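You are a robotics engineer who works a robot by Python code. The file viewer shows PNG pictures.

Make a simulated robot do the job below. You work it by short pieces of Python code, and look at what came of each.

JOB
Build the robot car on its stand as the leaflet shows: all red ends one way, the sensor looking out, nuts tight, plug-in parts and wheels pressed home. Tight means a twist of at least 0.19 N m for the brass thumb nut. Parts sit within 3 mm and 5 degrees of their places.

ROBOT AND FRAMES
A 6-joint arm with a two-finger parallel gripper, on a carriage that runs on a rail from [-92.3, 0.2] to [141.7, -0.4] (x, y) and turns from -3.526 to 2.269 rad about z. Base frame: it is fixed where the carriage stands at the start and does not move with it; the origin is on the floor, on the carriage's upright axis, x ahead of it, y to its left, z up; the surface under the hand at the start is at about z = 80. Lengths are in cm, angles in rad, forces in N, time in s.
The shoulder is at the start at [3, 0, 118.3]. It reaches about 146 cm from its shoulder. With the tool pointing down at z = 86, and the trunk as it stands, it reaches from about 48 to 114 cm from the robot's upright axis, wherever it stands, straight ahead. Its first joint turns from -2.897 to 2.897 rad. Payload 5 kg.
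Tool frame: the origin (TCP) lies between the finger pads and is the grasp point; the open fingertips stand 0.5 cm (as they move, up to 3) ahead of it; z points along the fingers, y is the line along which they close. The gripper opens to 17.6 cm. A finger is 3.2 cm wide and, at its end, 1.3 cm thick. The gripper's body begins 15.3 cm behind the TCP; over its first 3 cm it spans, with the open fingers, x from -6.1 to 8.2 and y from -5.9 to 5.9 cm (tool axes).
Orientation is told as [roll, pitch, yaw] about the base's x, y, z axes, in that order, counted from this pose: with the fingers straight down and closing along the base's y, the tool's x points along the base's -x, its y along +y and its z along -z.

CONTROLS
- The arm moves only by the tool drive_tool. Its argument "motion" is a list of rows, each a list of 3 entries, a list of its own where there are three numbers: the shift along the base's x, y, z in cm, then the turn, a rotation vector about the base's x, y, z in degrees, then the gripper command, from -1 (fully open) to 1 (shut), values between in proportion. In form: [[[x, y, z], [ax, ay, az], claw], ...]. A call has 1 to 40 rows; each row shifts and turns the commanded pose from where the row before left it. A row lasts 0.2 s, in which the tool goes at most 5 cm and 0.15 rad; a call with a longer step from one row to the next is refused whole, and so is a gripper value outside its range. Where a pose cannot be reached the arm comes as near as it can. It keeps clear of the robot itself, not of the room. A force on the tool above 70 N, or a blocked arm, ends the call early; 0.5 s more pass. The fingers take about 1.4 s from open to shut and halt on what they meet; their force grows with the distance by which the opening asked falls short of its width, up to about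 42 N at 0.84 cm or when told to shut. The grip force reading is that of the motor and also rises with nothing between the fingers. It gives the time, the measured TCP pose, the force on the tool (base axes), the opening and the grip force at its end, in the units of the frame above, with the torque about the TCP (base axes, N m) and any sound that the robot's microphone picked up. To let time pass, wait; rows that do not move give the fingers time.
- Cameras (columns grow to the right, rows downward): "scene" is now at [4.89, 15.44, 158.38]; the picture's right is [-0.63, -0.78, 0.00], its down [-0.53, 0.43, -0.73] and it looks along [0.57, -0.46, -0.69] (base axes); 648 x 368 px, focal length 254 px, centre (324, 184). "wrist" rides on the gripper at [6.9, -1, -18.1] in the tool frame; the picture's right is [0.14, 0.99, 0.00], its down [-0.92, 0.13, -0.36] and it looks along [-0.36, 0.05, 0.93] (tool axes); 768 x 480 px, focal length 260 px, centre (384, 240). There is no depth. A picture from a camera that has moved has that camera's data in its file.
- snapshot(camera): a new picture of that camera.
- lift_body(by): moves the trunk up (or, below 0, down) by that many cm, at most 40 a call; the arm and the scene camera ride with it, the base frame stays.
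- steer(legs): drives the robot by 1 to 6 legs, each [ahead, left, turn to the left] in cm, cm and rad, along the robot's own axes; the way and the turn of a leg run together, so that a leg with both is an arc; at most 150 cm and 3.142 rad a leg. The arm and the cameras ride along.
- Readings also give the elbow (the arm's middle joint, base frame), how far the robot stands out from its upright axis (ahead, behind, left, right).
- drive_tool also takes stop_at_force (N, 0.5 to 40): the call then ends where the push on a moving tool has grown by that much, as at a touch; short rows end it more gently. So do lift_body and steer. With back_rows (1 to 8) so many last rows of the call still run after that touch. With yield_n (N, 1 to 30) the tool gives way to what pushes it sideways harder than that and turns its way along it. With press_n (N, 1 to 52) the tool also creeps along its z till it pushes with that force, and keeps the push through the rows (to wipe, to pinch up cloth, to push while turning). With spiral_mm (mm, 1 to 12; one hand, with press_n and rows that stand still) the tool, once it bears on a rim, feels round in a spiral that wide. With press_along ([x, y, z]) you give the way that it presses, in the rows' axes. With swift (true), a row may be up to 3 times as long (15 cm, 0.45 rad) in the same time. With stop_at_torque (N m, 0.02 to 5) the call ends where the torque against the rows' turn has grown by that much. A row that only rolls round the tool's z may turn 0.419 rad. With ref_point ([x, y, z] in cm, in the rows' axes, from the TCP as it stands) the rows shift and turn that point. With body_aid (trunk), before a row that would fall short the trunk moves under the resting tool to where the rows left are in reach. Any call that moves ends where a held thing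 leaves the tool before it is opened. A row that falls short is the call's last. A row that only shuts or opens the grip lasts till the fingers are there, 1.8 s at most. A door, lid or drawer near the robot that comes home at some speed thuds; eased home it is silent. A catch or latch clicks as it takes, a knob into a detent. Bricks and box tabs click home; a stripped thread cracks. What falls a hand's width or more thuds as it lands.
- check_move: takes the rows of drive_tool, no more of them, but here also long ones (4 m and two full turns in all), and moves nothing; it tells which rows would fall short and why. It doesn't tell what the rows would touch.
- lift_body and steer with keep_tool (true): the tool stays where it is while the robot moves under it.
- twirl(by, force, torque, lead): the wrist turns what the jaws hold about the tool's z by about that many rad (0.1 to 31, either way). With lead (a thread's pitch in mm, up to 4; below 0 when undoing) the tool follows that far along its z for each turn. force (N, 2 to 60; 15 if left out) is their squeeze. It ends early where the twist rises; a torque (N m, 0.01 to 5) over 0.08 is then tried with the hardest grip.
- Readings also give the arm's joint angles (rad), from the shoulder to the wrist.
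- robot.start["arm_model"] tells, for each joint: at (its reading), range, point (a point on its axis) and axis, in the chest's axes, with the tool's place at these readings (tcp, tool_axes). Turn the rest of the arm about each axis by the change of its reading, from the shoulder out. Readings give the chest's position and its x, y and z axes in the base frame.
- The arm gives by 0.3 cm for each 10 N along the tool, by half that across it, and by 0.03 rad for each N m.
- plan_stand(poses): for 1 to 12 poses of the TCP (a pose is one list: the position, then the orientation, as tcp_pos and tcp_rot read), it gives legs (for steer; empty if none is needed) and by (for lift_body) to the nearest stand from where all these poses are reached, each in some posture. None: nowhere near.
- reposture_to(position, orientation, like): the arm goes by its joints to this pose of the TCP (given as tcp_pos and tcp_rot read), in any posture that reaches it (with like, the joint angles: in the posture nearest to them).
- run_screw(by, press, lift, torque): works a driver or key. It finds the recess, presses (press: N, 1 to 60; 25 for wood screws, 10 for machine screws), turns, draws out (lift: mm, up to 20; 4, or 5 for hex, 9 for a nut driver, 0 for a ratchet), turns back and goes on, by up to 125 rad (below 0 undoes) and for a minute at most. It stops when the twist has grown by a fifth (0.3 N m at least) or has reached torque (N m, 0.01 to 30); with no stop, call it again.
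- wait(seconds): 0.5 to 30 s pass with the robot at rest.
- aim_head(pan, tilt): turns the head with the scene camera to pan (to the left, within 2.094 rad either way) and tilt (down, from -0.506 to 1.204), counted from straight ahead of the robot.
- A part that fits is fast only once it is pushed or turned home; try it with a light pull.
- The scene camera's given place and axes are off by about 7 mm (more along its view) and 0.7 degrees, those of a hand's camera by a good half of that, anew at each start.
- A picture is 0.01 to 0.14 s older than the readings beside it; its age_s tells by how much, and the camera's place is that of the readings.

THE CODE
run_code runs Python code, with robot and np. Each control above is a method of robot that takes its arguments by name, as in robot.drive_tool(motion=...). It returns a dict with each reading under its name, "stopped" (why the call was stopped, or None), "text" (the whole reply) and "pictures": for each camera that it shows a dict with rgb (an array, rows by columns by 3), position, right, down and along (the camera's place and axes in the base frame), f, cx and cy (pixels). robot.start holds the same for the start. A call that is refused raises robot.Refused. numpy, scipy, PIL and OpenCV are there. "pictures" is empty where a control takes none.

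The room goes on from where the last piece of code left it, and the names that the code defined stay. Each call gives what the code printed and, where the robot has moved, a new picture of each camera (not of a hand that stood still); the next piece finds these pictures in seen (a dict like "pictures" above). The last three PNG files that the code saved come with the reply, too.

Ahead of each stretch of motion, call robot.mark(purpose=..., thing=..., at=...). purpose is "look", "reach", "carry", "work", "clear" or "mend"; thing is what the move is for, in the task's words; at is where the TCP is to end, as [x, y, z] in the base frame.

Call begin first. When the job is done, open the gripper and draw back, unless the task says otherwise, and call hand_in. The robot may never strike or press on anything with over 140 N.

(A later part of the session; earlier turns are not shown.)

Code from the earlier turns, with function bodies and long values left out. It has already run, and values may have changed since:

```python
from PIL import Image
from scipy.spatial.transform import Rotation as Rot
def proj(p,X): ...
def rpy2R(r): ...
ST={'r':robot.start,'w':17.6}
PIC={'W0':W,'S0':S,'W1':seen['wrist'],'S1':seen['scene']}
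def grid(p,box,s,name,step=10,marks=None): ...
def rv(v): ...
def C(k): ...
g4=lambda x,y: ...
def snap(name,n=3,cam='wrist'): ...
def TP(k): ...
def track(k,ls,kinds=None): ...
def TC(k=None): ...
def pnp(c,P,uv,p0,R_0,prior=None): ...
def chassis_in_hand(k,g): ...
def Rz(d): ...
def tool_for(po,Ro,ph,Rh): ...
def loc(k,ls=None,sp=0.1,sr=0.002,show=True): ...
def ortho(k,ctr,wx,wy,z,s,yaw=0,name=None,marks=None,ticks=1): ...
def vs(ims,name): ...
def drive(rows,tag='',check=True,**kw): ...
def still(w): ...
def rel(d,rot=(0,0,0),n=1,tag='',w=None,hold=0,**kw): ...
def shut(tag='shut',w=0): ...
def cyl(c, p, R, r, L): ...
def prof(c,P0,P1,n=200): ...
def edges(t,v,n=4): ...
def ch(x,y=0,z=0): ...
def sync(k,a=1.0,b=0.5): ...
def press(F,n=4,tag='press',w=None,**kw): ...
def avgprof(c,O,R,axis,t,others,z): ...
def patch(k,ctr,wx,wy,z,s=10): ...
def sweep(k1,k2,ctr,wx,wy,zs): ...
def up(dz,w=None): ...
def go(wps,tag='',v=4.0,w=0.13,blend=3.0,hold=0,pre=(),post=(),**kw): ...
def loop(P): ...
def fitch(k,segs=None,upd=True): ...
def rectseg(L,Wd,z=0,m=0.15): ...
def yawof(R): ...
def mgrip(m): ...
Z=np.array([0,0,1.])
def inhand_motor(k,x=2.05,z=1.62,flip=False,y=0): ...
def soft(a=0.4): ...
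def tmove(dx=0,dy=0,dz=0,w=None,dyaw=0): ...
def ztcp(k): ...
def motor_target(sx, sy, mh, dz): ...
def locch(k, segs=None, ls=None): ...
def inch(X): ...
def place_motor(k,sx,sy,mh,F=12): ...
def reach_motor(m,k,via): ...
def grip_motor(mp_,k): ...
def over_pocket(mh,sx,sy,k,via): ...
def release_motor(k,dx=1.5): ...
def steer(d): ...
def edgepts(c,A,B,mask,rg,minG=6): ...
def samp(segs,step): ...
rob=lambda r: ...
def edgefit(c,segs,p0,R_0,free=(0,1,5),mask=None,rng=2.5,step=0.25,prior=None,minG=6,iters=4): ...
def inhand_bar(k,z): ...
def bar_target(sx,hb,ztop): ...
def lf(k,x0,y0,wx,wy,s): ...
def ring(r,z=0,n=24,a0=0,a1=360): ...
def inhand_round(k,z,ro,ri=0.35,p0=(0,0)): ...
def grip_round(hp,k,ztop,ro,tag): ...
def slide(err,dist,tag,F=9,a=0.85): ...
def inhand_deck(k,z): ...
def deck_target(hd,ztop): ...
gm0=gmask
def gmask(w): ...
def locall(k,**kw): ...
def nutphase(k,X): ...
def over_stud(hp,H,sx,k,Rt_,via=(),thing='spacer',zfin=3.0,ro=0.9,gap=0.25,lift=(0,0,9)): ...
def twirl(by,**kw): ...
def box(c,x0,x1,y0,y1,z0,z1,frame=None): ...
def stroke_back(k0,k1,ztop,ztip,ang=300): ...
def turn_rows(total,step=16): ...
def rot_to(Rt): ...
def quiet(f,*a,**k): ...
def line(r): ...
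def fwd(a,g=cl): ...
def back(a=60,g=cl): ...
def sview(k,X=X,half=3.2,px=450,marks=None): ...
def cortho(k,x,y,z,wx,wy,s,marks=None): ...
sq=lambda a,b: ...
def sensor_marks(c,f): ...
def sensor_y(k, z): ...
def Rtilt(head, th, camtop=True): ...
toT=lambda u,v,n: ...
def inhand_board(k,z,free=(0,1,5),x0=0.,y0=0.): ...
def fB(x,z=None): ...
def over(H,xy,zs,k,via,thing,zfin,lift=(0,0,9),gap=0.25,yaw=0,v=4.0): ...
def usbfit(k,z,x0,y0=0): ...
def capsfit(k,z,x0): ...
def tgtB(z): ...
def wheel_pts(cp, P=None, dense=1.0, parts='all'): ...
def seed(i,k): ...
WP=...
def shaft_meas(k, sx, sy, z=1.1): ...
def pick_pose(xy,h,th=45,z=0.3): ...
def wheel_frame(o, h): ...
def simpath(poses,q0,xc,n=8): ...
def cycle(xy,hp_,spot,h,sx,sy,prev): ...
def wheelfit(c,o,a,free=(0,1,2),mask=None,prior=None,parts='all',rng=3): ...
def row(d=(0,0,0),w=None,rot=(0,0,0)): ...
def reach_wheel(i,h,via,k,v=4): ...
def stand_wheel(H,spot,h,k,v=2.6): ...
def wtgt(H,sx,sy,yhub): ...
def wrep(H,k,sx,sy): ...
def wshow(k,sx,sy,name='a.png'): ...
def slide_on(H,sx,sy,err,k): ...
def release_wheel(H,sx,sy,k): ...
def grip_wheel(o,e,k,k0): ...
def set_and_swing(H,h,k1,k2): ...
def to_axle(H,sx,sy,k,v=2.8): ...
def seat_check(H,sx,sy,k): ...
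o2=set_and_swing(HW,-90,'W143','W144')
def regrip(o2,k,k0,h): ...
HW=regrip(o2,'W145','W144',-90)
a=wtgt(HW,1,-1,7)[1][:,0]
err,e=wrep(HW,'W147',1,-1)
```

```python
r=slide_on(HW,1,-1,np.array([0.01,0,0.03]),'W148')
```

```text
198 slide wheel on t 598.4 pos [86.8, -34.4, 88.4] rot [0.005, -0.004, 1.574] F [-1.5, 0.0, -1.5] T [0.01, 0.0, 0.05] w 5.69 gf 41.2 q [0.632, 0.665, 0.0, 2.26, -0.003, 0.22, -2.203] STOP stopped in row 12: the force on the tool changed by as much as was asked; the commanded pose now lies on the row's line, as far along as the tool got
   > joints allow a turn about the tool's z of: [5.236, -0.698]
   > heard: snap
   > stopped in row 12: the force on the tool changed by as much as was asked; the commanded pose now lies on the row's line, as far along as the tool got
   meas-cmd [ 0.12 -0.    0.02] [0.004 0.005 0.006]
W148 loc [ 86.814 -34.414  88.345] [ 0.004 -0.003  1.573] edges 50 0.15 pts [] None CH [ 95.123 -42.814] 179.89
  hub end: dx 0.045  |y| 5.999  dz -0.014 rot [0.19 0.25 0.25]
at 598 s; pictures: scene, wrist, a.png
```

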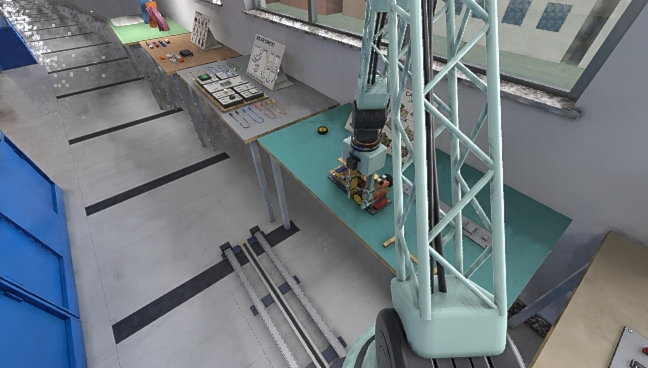

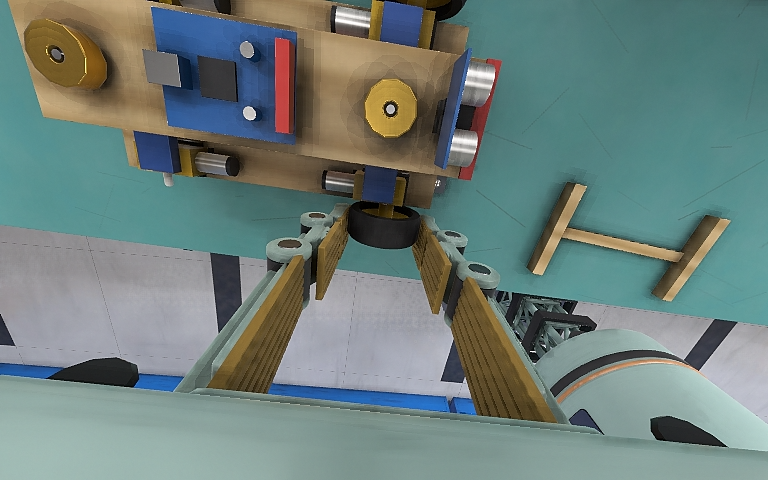

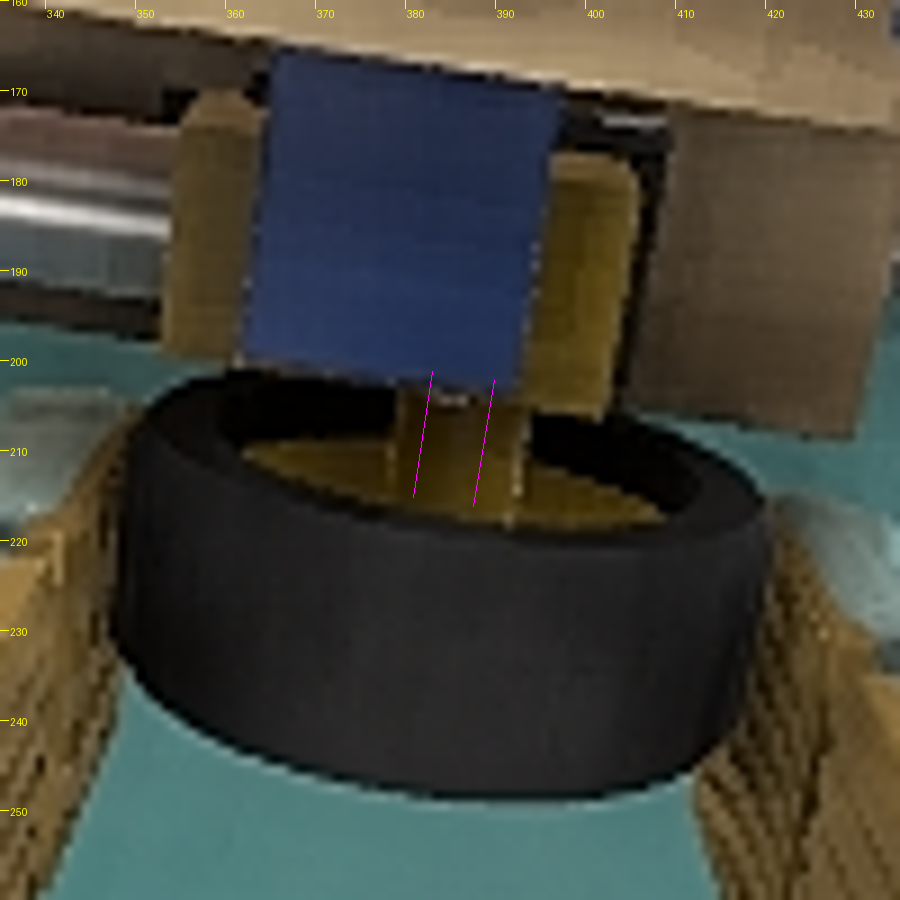

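```python
r=seat_check(HW,1,-1,'W149')
```

```text
199 press wheel t 599.3 pos [86.76, -34.43, 88.41] rot [0.005, -0.003, 1.577] F [2.3, 8.1, 0.0] T [-0.02, -0.04, 0.12] w 5.69 gf 41.1 q [0.634, 0.665, 0.0, 2.26, 0.003, 0.222, -2.213]  
   > mean force: [1.78, 8.26, 0.29]
   > joints allow a turn about the tool's z of: [5.236, -0.698]
   meas-cmd [0.1  0.19 0.05] [0.003 0.005 0.009]
W149 loc [ 86.786 -34.446  88.345] [ 0.004 -0.004  1.576] edges 50 0.11 pts [] None CH [ 95.116 -42.821] 180.01
  hub end: dx 0.048  |y| 5.992  dz -0.015 rot [0.21 0.24 0.28]
200 light pull t 600.4 pos [86.8, -34.37, 88.28] rot [0.004, -0.003, 1.573] F [0.4, -0.7, -0.8] T [-0.03, -0.01, -0.04] w 5.69 gf 41.4 q [0.632, 0.665, 0.0, 2.262, -0.002, 0.218, -2.201]  
   > mean force: [0.45, -1.19, -0.79]
   > joints allow a turn about the tool's z of: [5.236, -0.698]
   meas-cmd [ 0.14 -0.14 -0.08] [0.003 0.004 0.005]
W149b loc [ 86.818 -34.408  88.315] [ 0.004 -0.002  1.573] edges 49 0.1 pts [] None CH [ 95.123 -42.814] 179.96
  hub end: dx 0.034  |y| 6.013  dz -0.041 rot [0.11 0.21 0.14]
at 600 s; pictures: scene, wrist
```

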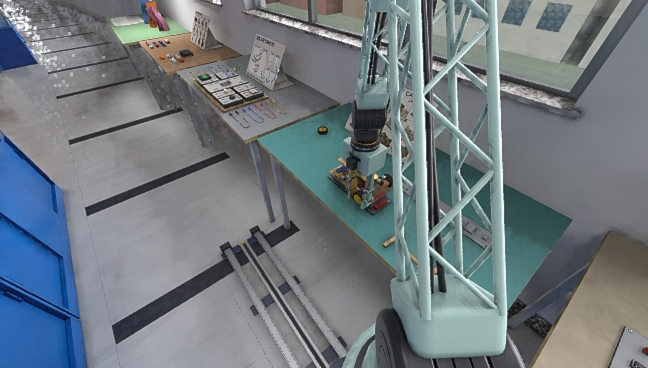

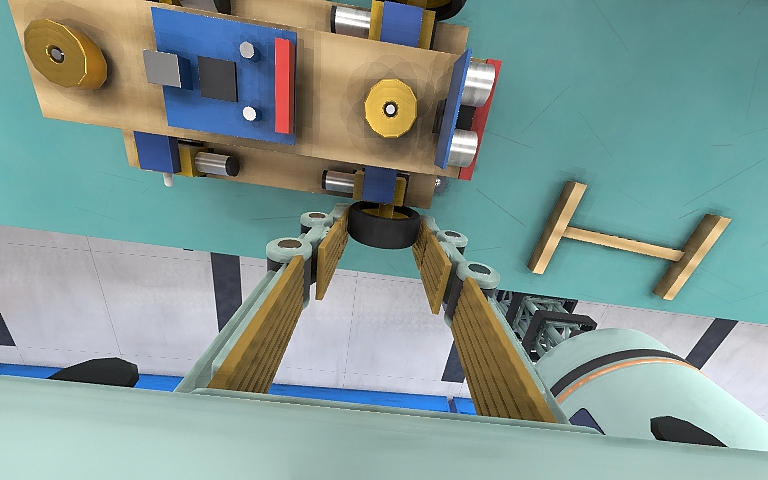

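```python
a=wtgt(HW,1,-1,7)[1][:,0]
r=drive([row(-a*0.1),row(),row()],'light pull');err,e=wrep(HW,'W150',1,-1)
assert abs(e[1])<6.12
ST['cmd']=(ST['cmd'][0]+[0.1,0,0],ST['cmd'][1])
release_wheel(HW,1,-1,'W151')
o,e=reach_wheel(2,-80,[([110,-34,96],Rtilt(-88,8),7.3),([133,-50,93],Rtilt(-82,35),7.3)],'W152')
Image.fromarray(PIC['W151']['rgb']).crop((150,20,550,300)).resize((1200,840),Image.LANCZOS).save('b.png')
```

```text
201 light pull t 601.1 pos [86.81, -34.34, 88.28] rot [0.002, -0.001, 1.571] F [0.5, -3.9, 0.3] T [-0.02, 0.02, -0.04] w 5.69 gf 41.5 q [0.63, 0.665, 0.0, 2.262, -0.005, 0.216, -2.194]  
   > mean force: [0.28, -4.59, -0.45]
   > joints allow a turn about the tool's z of: [5.236, -0.698]
   meas-cmd [ 0.15 -0.21 -0.08] [0.001 0.002 0.003]
W150 loc [ 86.826 -34.384  88.308] [ 0.003 -0.     1.571] edges 51 0.11 pts [] None CH [ 95.129 -42.806] 179.9
  hub end: dx 0.040  |y| 6.017  dz -0.045 rot [0.02 0.15 0.13]
202 clear t 603.0 pos [86.79, -33.03, 93.31] rot [0.002, 0.003, 1.571] F [0.4, -0.2, 0.0] T [0.0, 0.09, -0.04] w 7.28 gf 0.0 q [0.613, 0.576, 0.0, 2.271, -0.009, 0.297, -2.175]  
   > joints allow a turn about the tool's z of: [5.236, -0.698]
   meas-cmd [ 0.02 -0.02 -0.05] [-0.003  0.002  0.003]
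203 to wheel t 607.5 pos [140.02, -57.58, 83.63] rot [0.004, 0.784, 1.749] F [0.2, 0.5, 0.3] T [0.01, -0.03, 0.02] w 7.28 gf 0.1 q [0.344, 1.257, 0.0, 1.016, -1.094, 0.764, -1.299]  
   > joints allow a turn about the tool's z of: [4.189, -1.571]
   meas-cmd [0.01 0.13 0.09] [0.001 0.003 0.001]
wheel [139.918 -59.074  79.83 ] 209 0.35 lateral 0.17 along 0.16 corner z 0.42
at 608 s; pictures: scene, wrist, a.png, b.png
```

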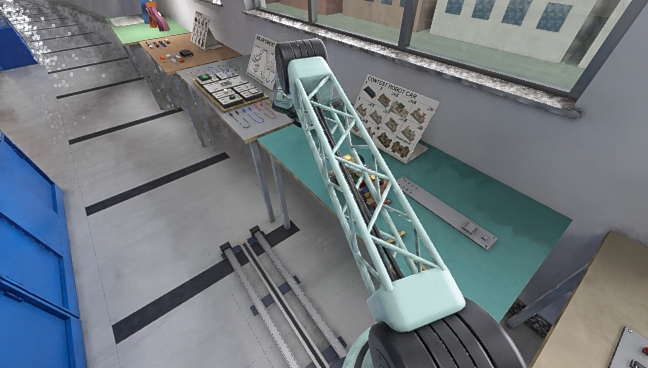

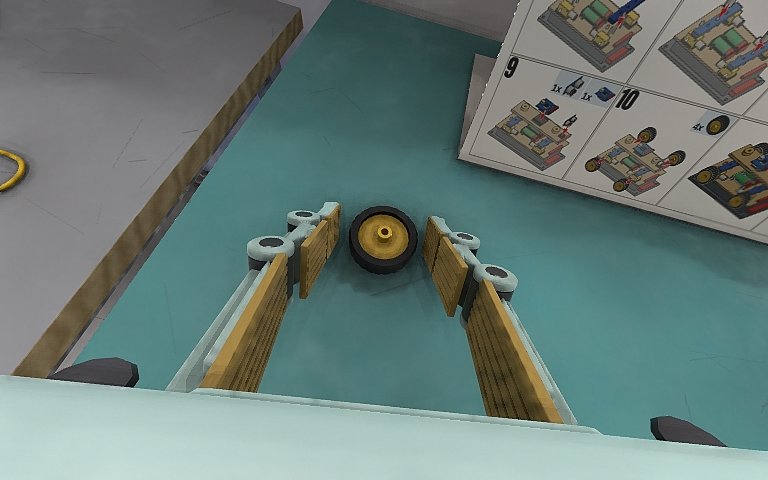

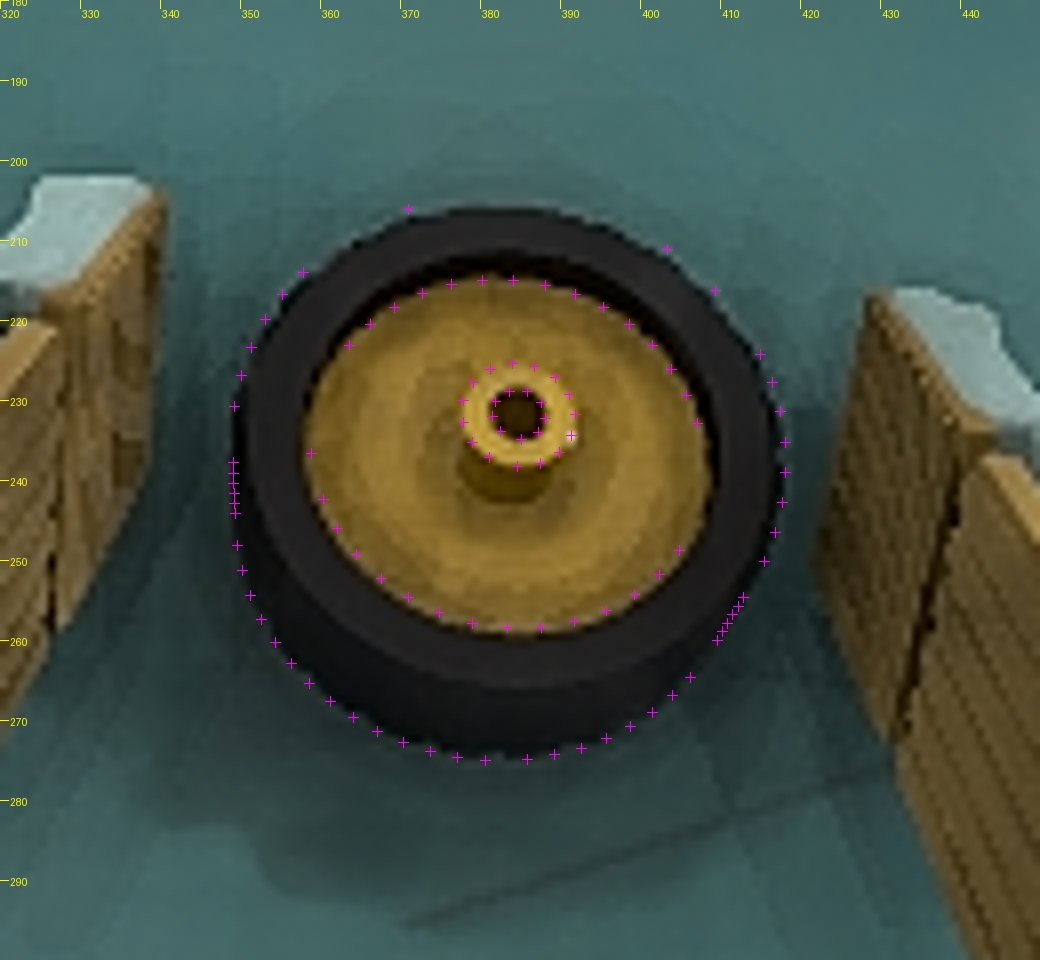

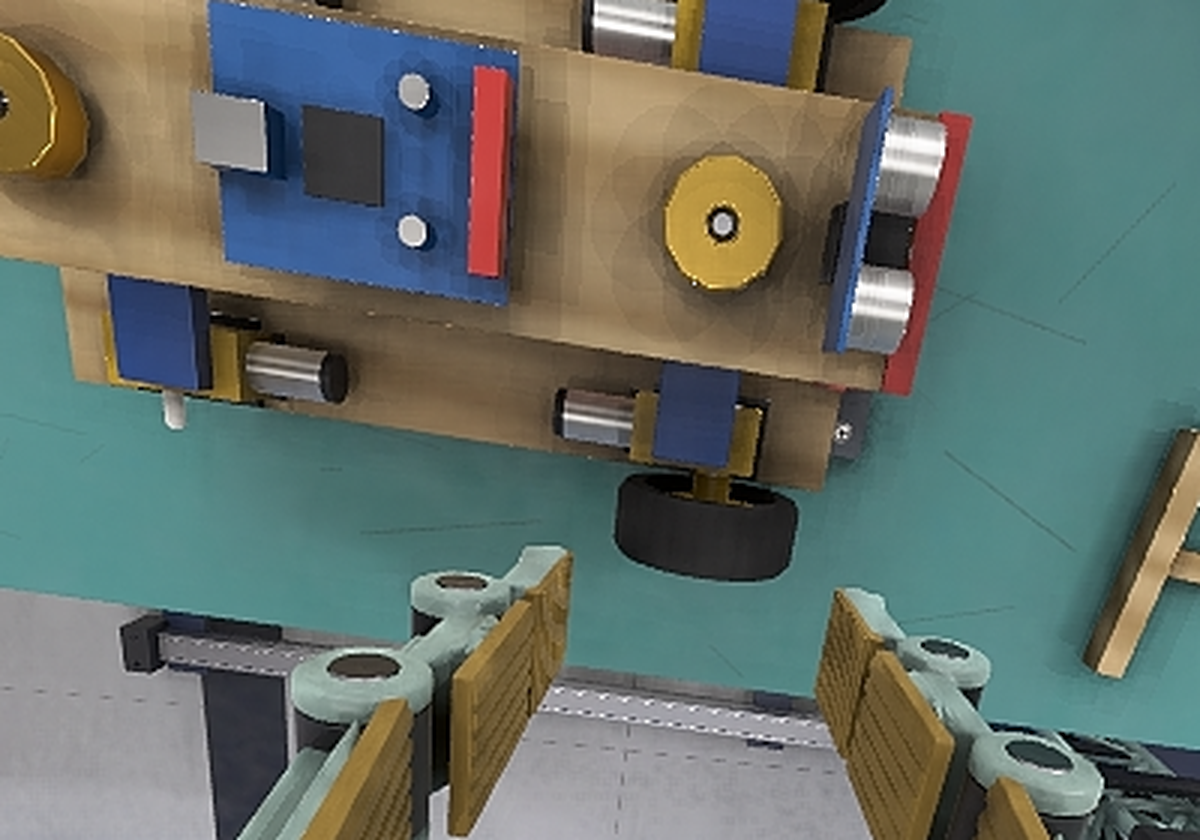

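```python
HW=grip_wheel(o,e,'W153','W152')
stand_wheel(HW,(118.5,-36.5),-90,'W154')
```

```text
204 grip wheel t 608.7 pos [139.88, -57.62, 83.53] rot [0.004, 0.785, 1.747] F [-0.4, 0.2, -0.2] T [-0.01, 0.01, 0.02] w 5.73 gf 41.5 q [0.346, 1.255, 0.0, 1.025, -1.103, 0.759, -1.288]  
   > joints allow a turn about the tool's z of: [4.189, -1.571]
   meas-cmd [-0.01  0.11  0.06] [-0.     0.003 -0.001]
in hand [-1.663  0.     3.555] fit [-1.617  0.018  3.5  ] 158 0.27
205 stand wheel t 612.9 pos [118.6, -39.14, 84.7] rot [-0.007, -0.786, 1.583] F [0.1, -0.8, -0.8] T [0.02, 0.02, -0.04] w 5.73 gf 41.0 q [0.674, 1.22, 0.0, 1.084, 0.593, 1.424, -2.522]  
   > joints allow a turn about the tool's z of: [5.411, -0.349]
   meas-cmd [0.08 0.02 0.04] [ 0.001 -0.005  0.007]
in hand [-1.647  0.015  3.588] 150 0.24 axis [-0.001 -1.    -0.001] gap 0.5767976574308391 finger corner 1.4036887875184476
at 613 s; pictures: scene, wrist, a.png
```

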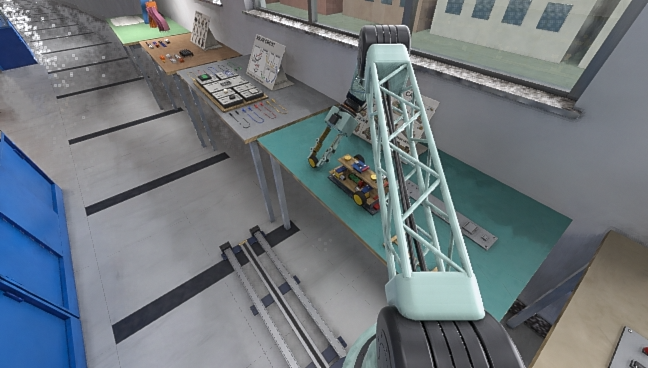

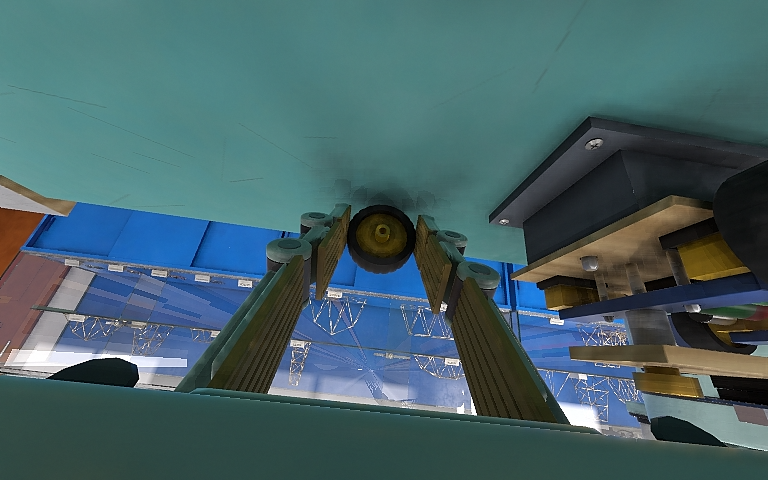

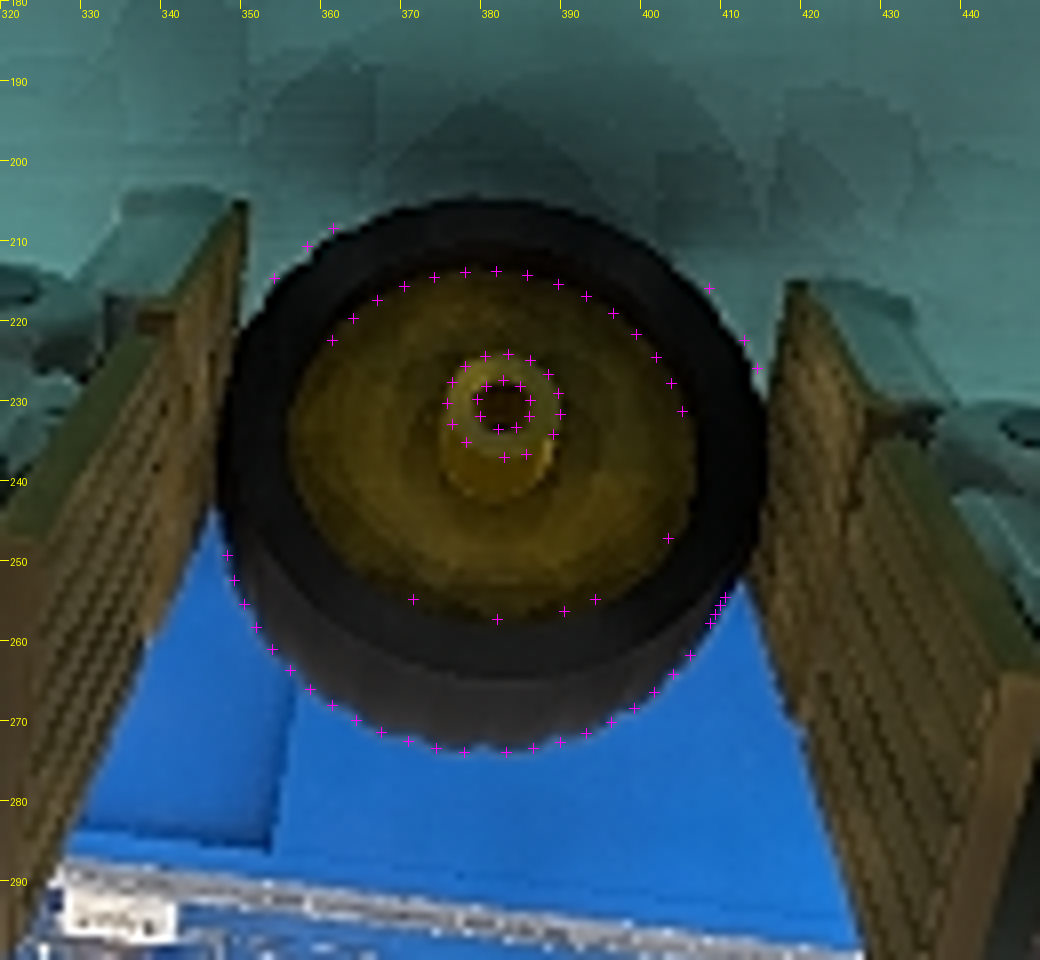

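```python
OH=np.array([-0.5,0,1.9])
def _fit_guess(): pass
o2=set_and_swing(HW,-90,'W155','W156')
```

```text
206 set down t 614.7 pos [118.45, -39.19, 84.02] rot [-0.006, -0.785, 1.581] F [-0.2, -0.5, 0.5] T [0.02, 0.01, -0.01] w 5.73 gf 41.6 q [0.674, 1.227, 0.0, 1.082, 0.593, 1.421, -2.524] STOP stopped in row 6: the force on the tool changed by as much as was asked; the commanded pose now lies on the row's line, as far along as the tool got
   > joints allow a turn about the tool's z of: [5.411, -0.349]
   > stopped in row 6: the force on the tool changed by as much as was asked; the commanded pose now lies on the row's line, as far along as the tool got
   meas-cmd [-0.07 -0.03  0.  ] [-0.    -0.004  0.006]
axle over table 2.7532580847153127
207 swing upright t 617.6 pos [118.66, -35.91, 84.64] rot [-0.004, -0.003, 1.573] F [0.3, -0.1, 0.2] T [0.04, 0.01, -0.01] w 6.99 gf 0.0 q [0.429, 0.935, 0.0, 1.574, 0.009, 0.63, -2.009]  
   > joints allow a turn about the tool's z of: [4.887, -0.873]
   meas-cmd [0.16 0.07 0.03] [ 0.003 -0.004  0.002]
zh 1.9232021519508846 fit [-0.121 -0.108  1.952] [ 1.    -0.003 -0.002] 97 0.21
at 618 s; pictures: scene, wrist, a.png
```

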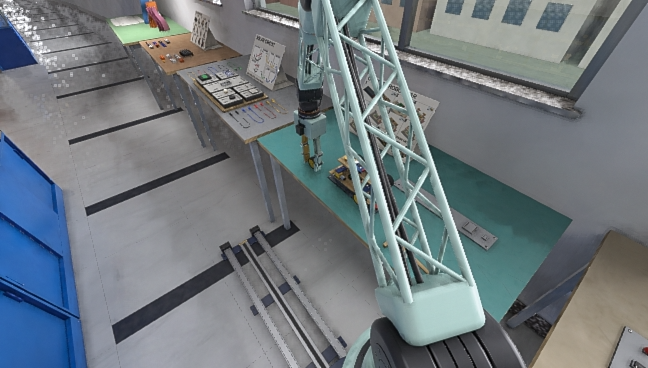

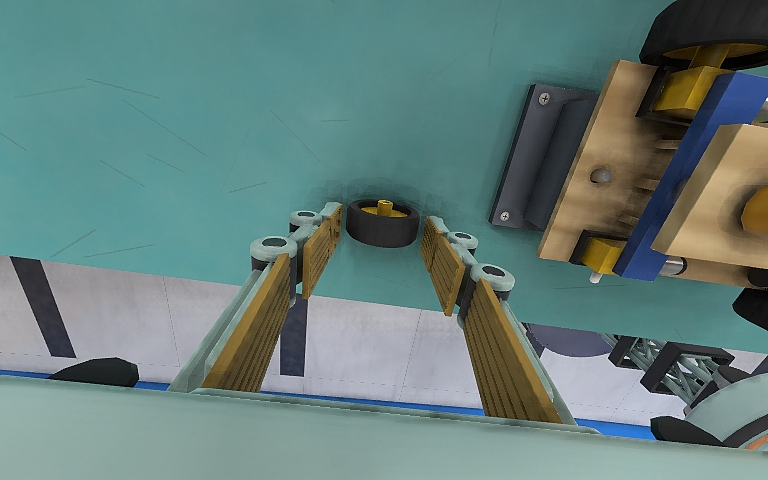

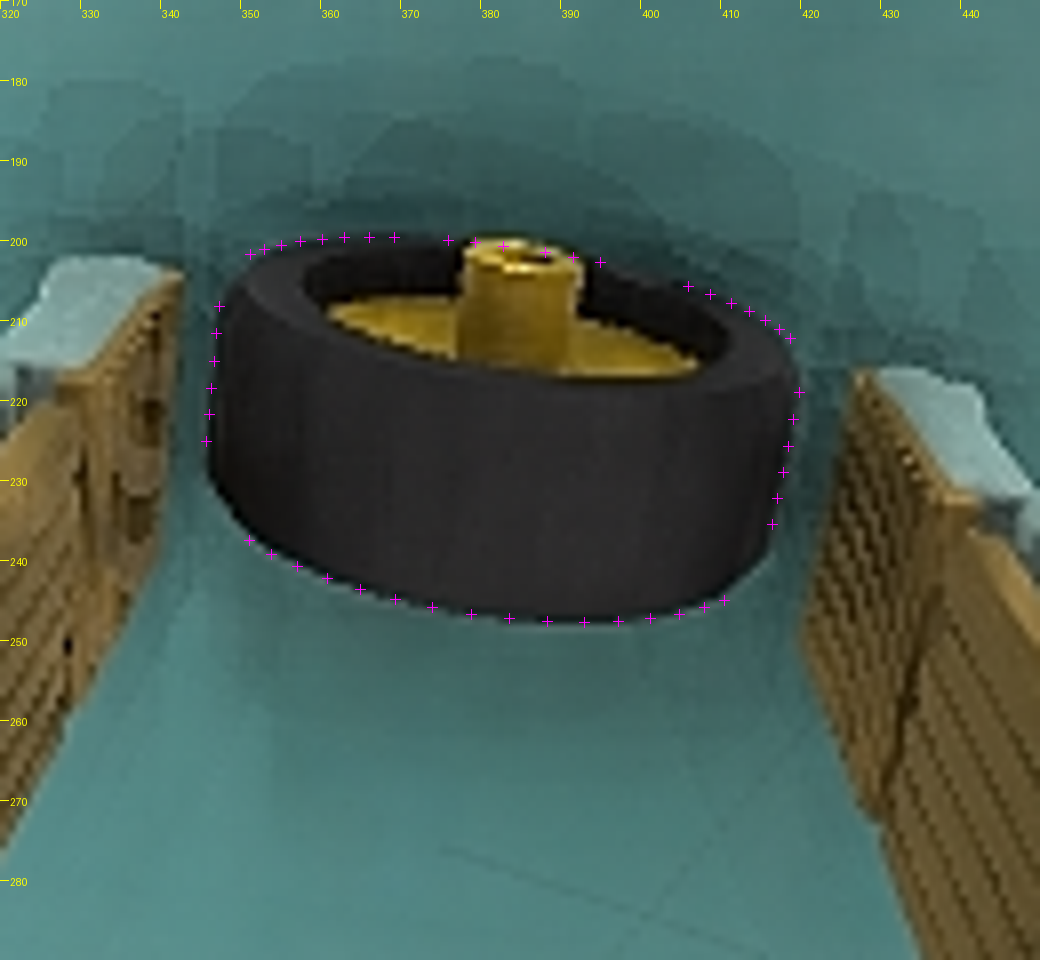

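```python
HW=regrip(o2,'W157','W156',-90)
err=to_axle(HW,-1,-1,'W158',v=2.2);print(err)
```

```text
208 grip wheel t 619.0 pos [118.66, -35.91, 84.59] rot [0.003, 0.002, 1.574] F [0.0, -0.9, -0.1] T [-0.01, -0.02, 0.03] w 5.68 gf 40.9 q [0.426, 0.937, 0.0, 1.571, -0.007, 0.635, -1.995]  
   > joints allow a turn about the tool's z of: [4.887, -0.873]
   meas-cmd [ 0.09  0.1  -0.02] [-0.002  0.003  0.003]
W157 loc [118.699 -35.927  84.556] [0.003 0.002 1.575] edges 78 0.1 pts ['ss3', 'ss4'] 0.42 CH [ 95.093 -42.775] 179.92
zh 1.846 fit [-0.138  0.004  1.863] 73 0.21 | free [-0.129  0.01   1.823] [1.   0.   0.01] 0.28 | axis from table [ 0.002  0.003 -1.   ]
209 to axle t 621.9 pos [103.51, -32.44, 88.31] rot [0.008, -0.002, 1.574] F [-0.3, -0.2, -0.9] T [0.01, 0.0, -0.04] w 5.68 gf 42.1 q [0.471, 0.756, 0.0, 1.957, -0.002, 0.438, -2.042]  
   > joints allow a turn about the tool's z of: [5.061, -0.873]
   meas-cmd [0.12 0.   0.01] [0.002 0.008 0.005]
W158 loc [103.448 -32.446  88.285] [ 0.009 -0.003  1.575] edges 92 0.1 pts ['ss4'] 0.67 CH [ 95.072 -42.762] 179.91
  hub end: dx -0.075  |y| 7.874  dz -0.025 rot [0.16 0.5  0.36]
   sync [ 0.058 -0.001 -0.018] [0.003 0.009 0.006]
210 trim t 623.2 pos [103.55, -32.84, 88.21] rot [0.002, 0.003, 1.573] F [-0.3, -0.8, -0.1] T [0.03, 0.01, 0.0] w 5.68 gf 41.6 q [0.475, 0.756, 0.0, 1.957, -0.007, 0.431, -2.042]  
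   > joints allow a turn about the tool's z of: [5.061, -0.873]
   meas-cmd [ 0.18  0.09 -0.09] [-0.003  0.002  0.004]
W158b loc [103.508 -32.88   88.25 ] [0.003 0.003 1.575] edges 103 0.1 pts ['ss4'] 0.25 CH [ 95.069 -42.738] 179.86
  hub end: dx -0.143  |y| 7.412  dz -0.045 rot [-0.17  0.15  0.36]
[-0.143  0.     0.045]
at 623 s; pictures: scene, wrist, b.png, a.png
```

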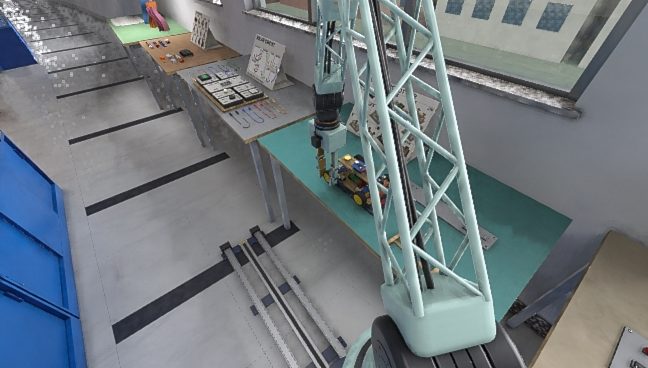

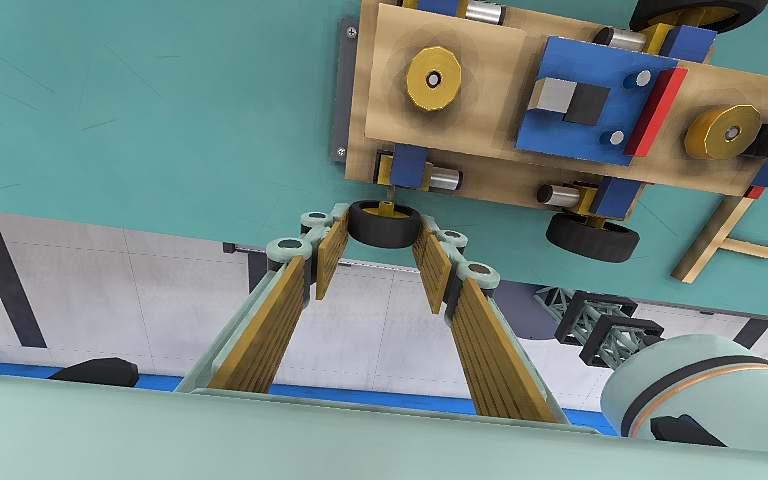

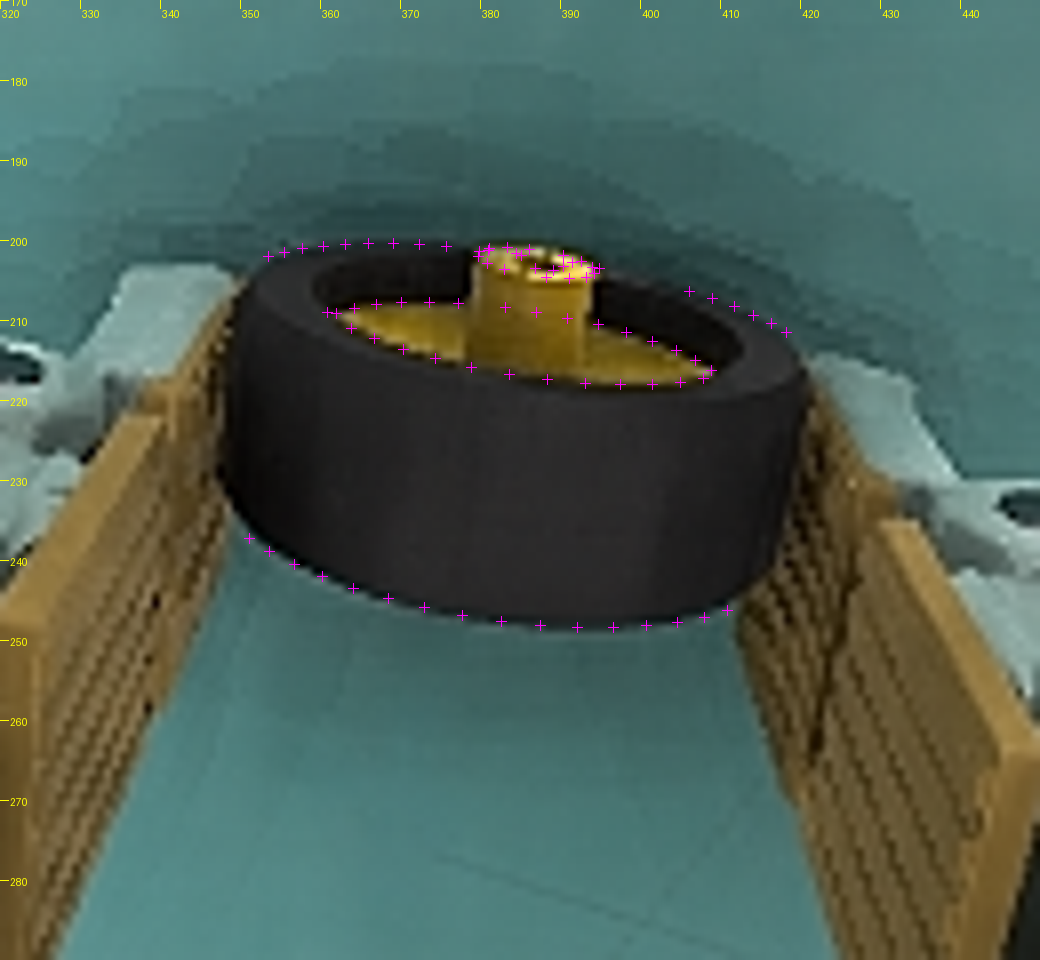

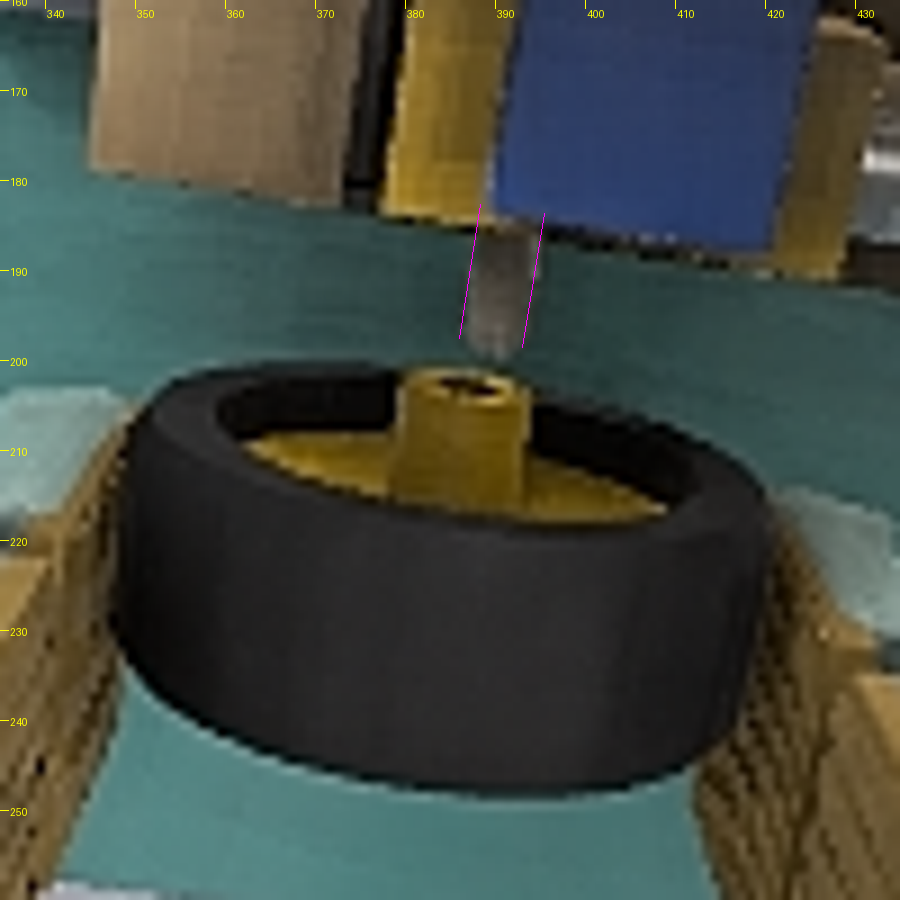

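```python
a=wtgt(HW,-1,-1,7)[1][:,0]
r=drive([row(np.array([-0.15,0,0.04])+a*0.12)],'trim',stop_at_force=5)
err,e=wrep(HW,'W159',-1,-1);wshow('W159',-1,-1,'b.png');print(err)
if abs(err[0])<0.08 and abs(err[2])<0.1:
    r=slide_on(HW,-1,-1,0.7*err+[-0.02,0,0],'W160')
```

```text
211 trim t 623.8 pos [103.26, -32.93, 88.41] rot [0.0, 0.003, 1.575] F [-0.8, 0.1, -0.1] T [-0.03, -0.03, 0.0] w 5.68 gf 41.5 q [0.478, 0.752, 0.0, 1.962, -0.005, 0.426, -2.047]  
   > joints allow a turn about the tool's z of: [5.061, -0.873]
   meas-cmd [0.04 0.12 0.07] [-0.003 -0.     0.006]
W159 loc [103.254 -32.961  88.364] [0.    0.002 1.576] edges 103 0.12 pts [] None CH [ 95.069 -42.734] 179.84
  hub end: dx 0.107  |y| 7.330  dz 0.066 rot [-0.13  0.02  0.44]
[ 0.107 -0.    -0.066]
at 624 s; pictures: scene, wrist, b.png
```

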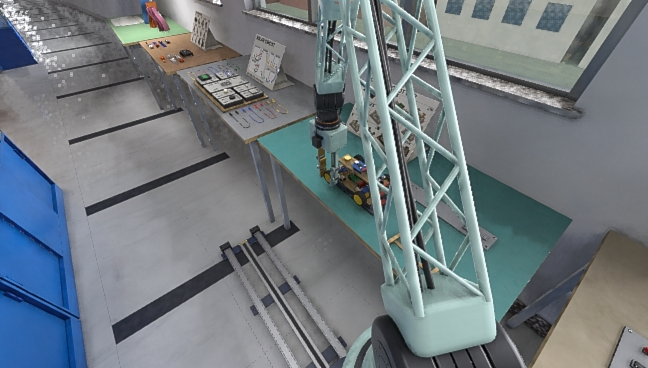

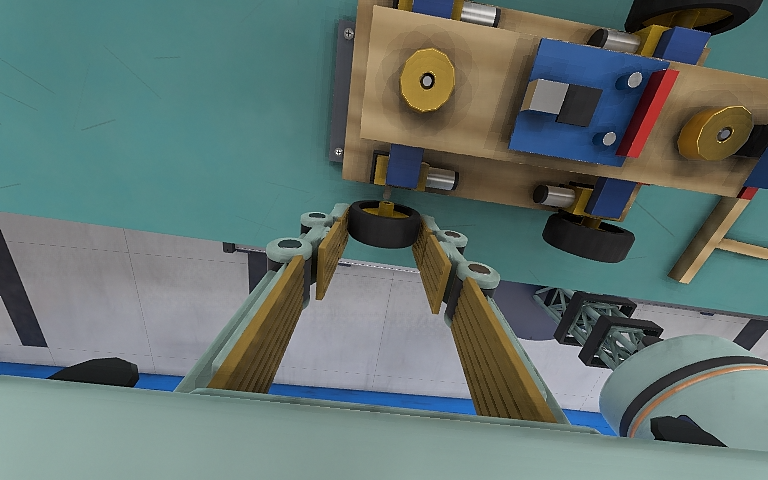

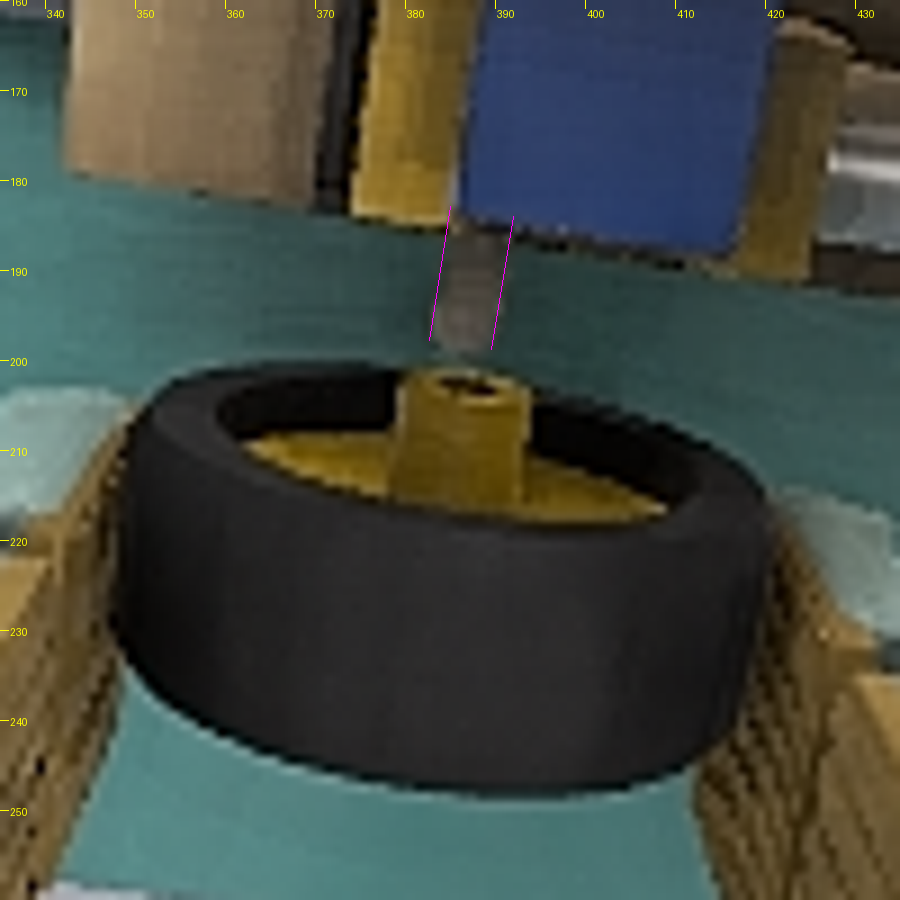

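```python
r=slide_on(HW,-1,-1,np.array([0.06,0,-0.04]),'W160')
```

```text
212 slide wheel on t 626.6 pos [103.38, -34.32, 88.38] rot [0.002, 0.002, 1.57] F [0.7, 1.9, -1.1] T [-0.06, -0.01, -0.01] w 5.68 gf 41.6 q [0.494, 0.759, 0.0, 1.943, -0.007, 0.44, -2.058] STOP stopped in row 12: the force on the tool changed by as much as was asked; the commanded pose now lies on the row's line, as far along as the tool got
   > joints allow a turn about the tool's z of: [5.061, -0.873]
   > heard: snap
   > stopped in row 12: the force on the tool changed by as much as was asked; the commanded pose now lies on the row's line, as far along as the tool got
   meas-cmd [ 0.12 -0.    0.07] [-0.002  0.002  0.001]
W160 loc [103.345 -34.264  88.299] [0.003 0.002 1.57 ] edges 113 0.19 pts ['ss4'] 0.21 CH [ 95.047 -42.748] 179.83
  hub end: dx 0.010  |y| 6.044  dz -0.000 rot [-0.09  0.15  0.12]
at 627 s; pictures: scene, wrist, a.png
```

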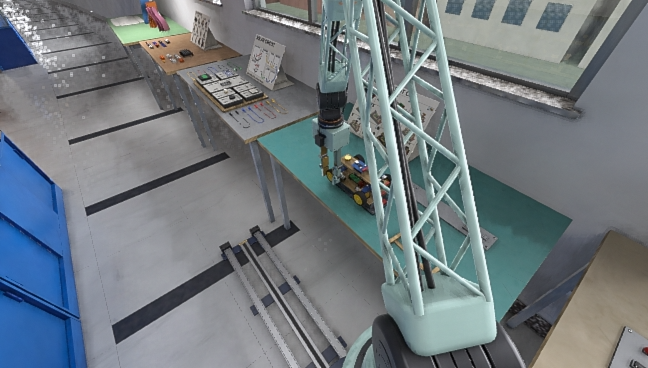

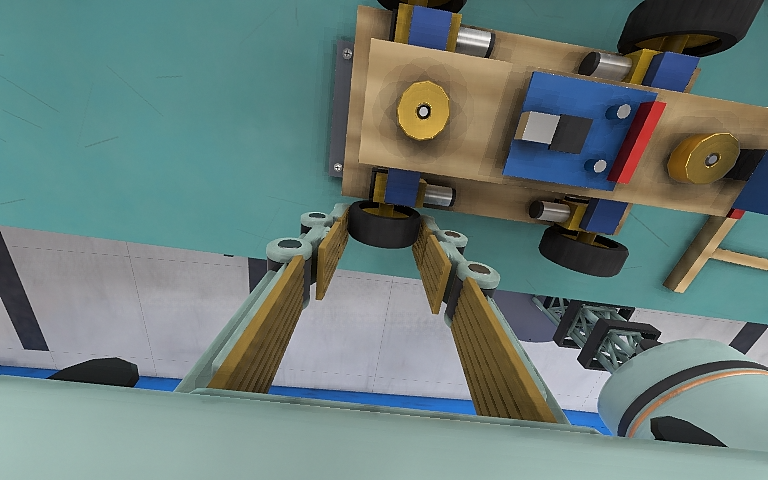

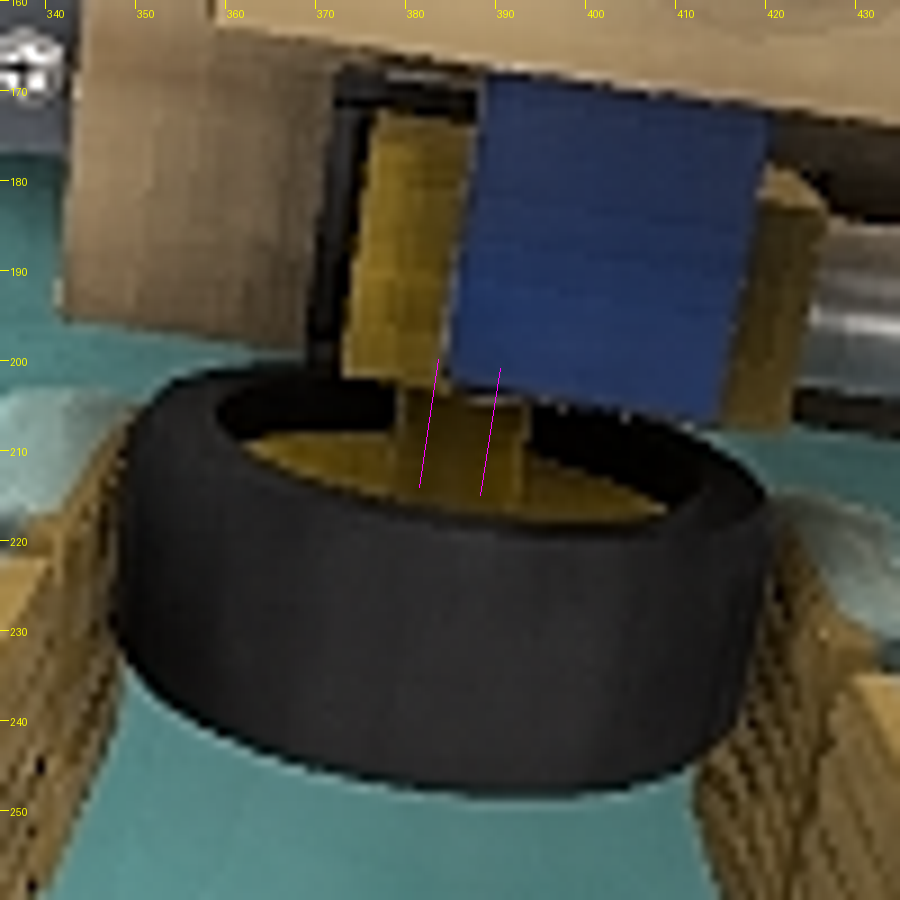

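```python
a=wtgt(HW,-1,-1,7)[1][:,0]
robot.mark(purpose='work',thing='wheel',at=ST['cmd'][0].tolist())
r=drive([row(a*.1),row(a*.08),row(),row()],'press wheel');wrep(HW,'W161',-1,-1)
r=drive([row(-a*.22),row(-a*.19),row(),row(),row()],'light pull');wrep(HW,'W161b',-1,-1)
```

```text
213 press wheel t 627.4 pos [103.38, -34.32, 88.38] rot [0.002, 0.002, 1.57] F [1.8, 6.2, 0.1] T [-0.05, -0.06, -0.05] w 5.68 gf 41.5 q [0.496, 0.759, 0.0, 1.943, -0.005, 0.44, -2.059]  
   > mean force: [0.72, 5.82, 0.63]
   > joints allow a turn about the tool's z of: [5.061, -0.873]
   meas-cmd [0.12 0.18 0.07] [-0.002  0.002  0.001]
W161 loc [103.318 -34.256  88.302] [0.003 0.001 1.57 ] edges 113 0.19 pts ['ss4'] 0.24 CH [ 95.027 -42.737] 179.84
  hub end: dx 0.013  |y| 6.041  dz 0.002 rot [-0.07  0.15  0.13]
214 light pull t 628.5 pos [103.49, -34.15, 88.23] rot [0.004, 0.004, 1.57] F [-1.6, -3.9, 0.3] T [-0.09, 0.0, -0.06] w 5.68 gf 41.3 q [0.492, 0.759, 0.0, 1.944, -0.009, 0.44, -2.054]  
   > mean force: [-1.54, -3.99, 0.09]
   > joints allow a turn about the tool's z of: [5.061, -0.873]
   meas-cmd [ 0.22 -0.06 -0.08] [-0.004  0.004  0.001]
W161b loc [103.345 -34.24   88.294] [0.004 0.003 1.57 ] edges 115 0.19 pts [] None CH [ 95.044 -42.732] 179.85
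  hub end: dx 0.005  |y| 6.046  dz -0.001 rot [-0.18  0.21  0.1 ]
at 629 s; pictures: scene, wrist
```

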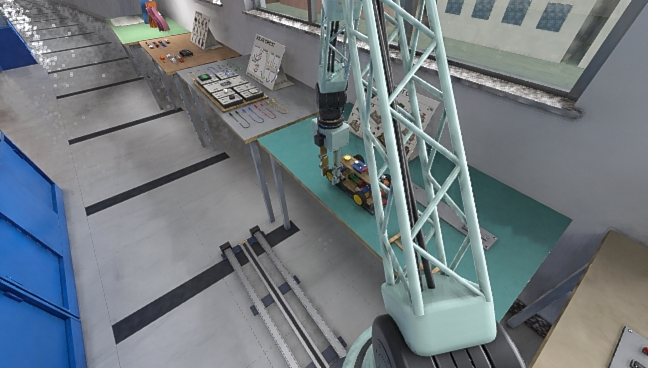

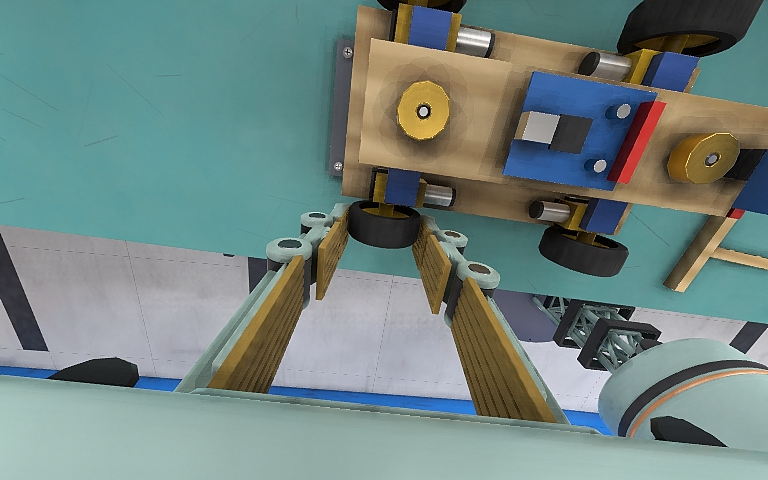

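```python
p=ST['cmd'][0];pe=np.array([100.,-31,108])
robot.mark(purpose='clear',thing='wheel',at=pe.tolist())
r=go([(p+[0,1.0,6],None,7.3),(pe,None,10)],'draw back',v=3.2,blend=2,pre=[row(a*.1),still(7.3)])
snap('W162',n=5);pos,R=locall('W162');p_=snap('S162',n=4,cam='scene')
c=C('W162');u,v=proj(c,ch(0,0,3));u=int(u);v=int(v)
grid(PIC['W162'],(u-130,max(0,v-90),u+130,v+90),6,'a.png',step=0)
Image.fromarray(p_['rgb']).crop((290,110,450,240)).resize((1280,1040),Image.LANCZOS).save('b.png')
```

```text
215 draw back t 631.7 pos [100.11, -31.05, 108.04] rot [0.002, -0.001, 1.57] F [0.8, -0.6, 0.4] T [0.03, 0.02, -0.01] w 10.34 gf 0.0 q [0.475, 0.475, 0.0, 1.958, 0.0, 0.714, -2.044]  
   > joints allow a turn about the tool's z of: [5.061, -0.873]
   meas-cmd [ 0.11 -0.05  0.04] [0.001 0.002 0.001]
W162 loc [100.048 -31.006 107.98 ] [ 0.004 -0.003  1.57 ] edges 118 0.11 pts ['ss4'] 0.26 CH [ 95.054 -42.726] 179.85
at 632 s; pictures: scene, wrist, a.png, b.png
```

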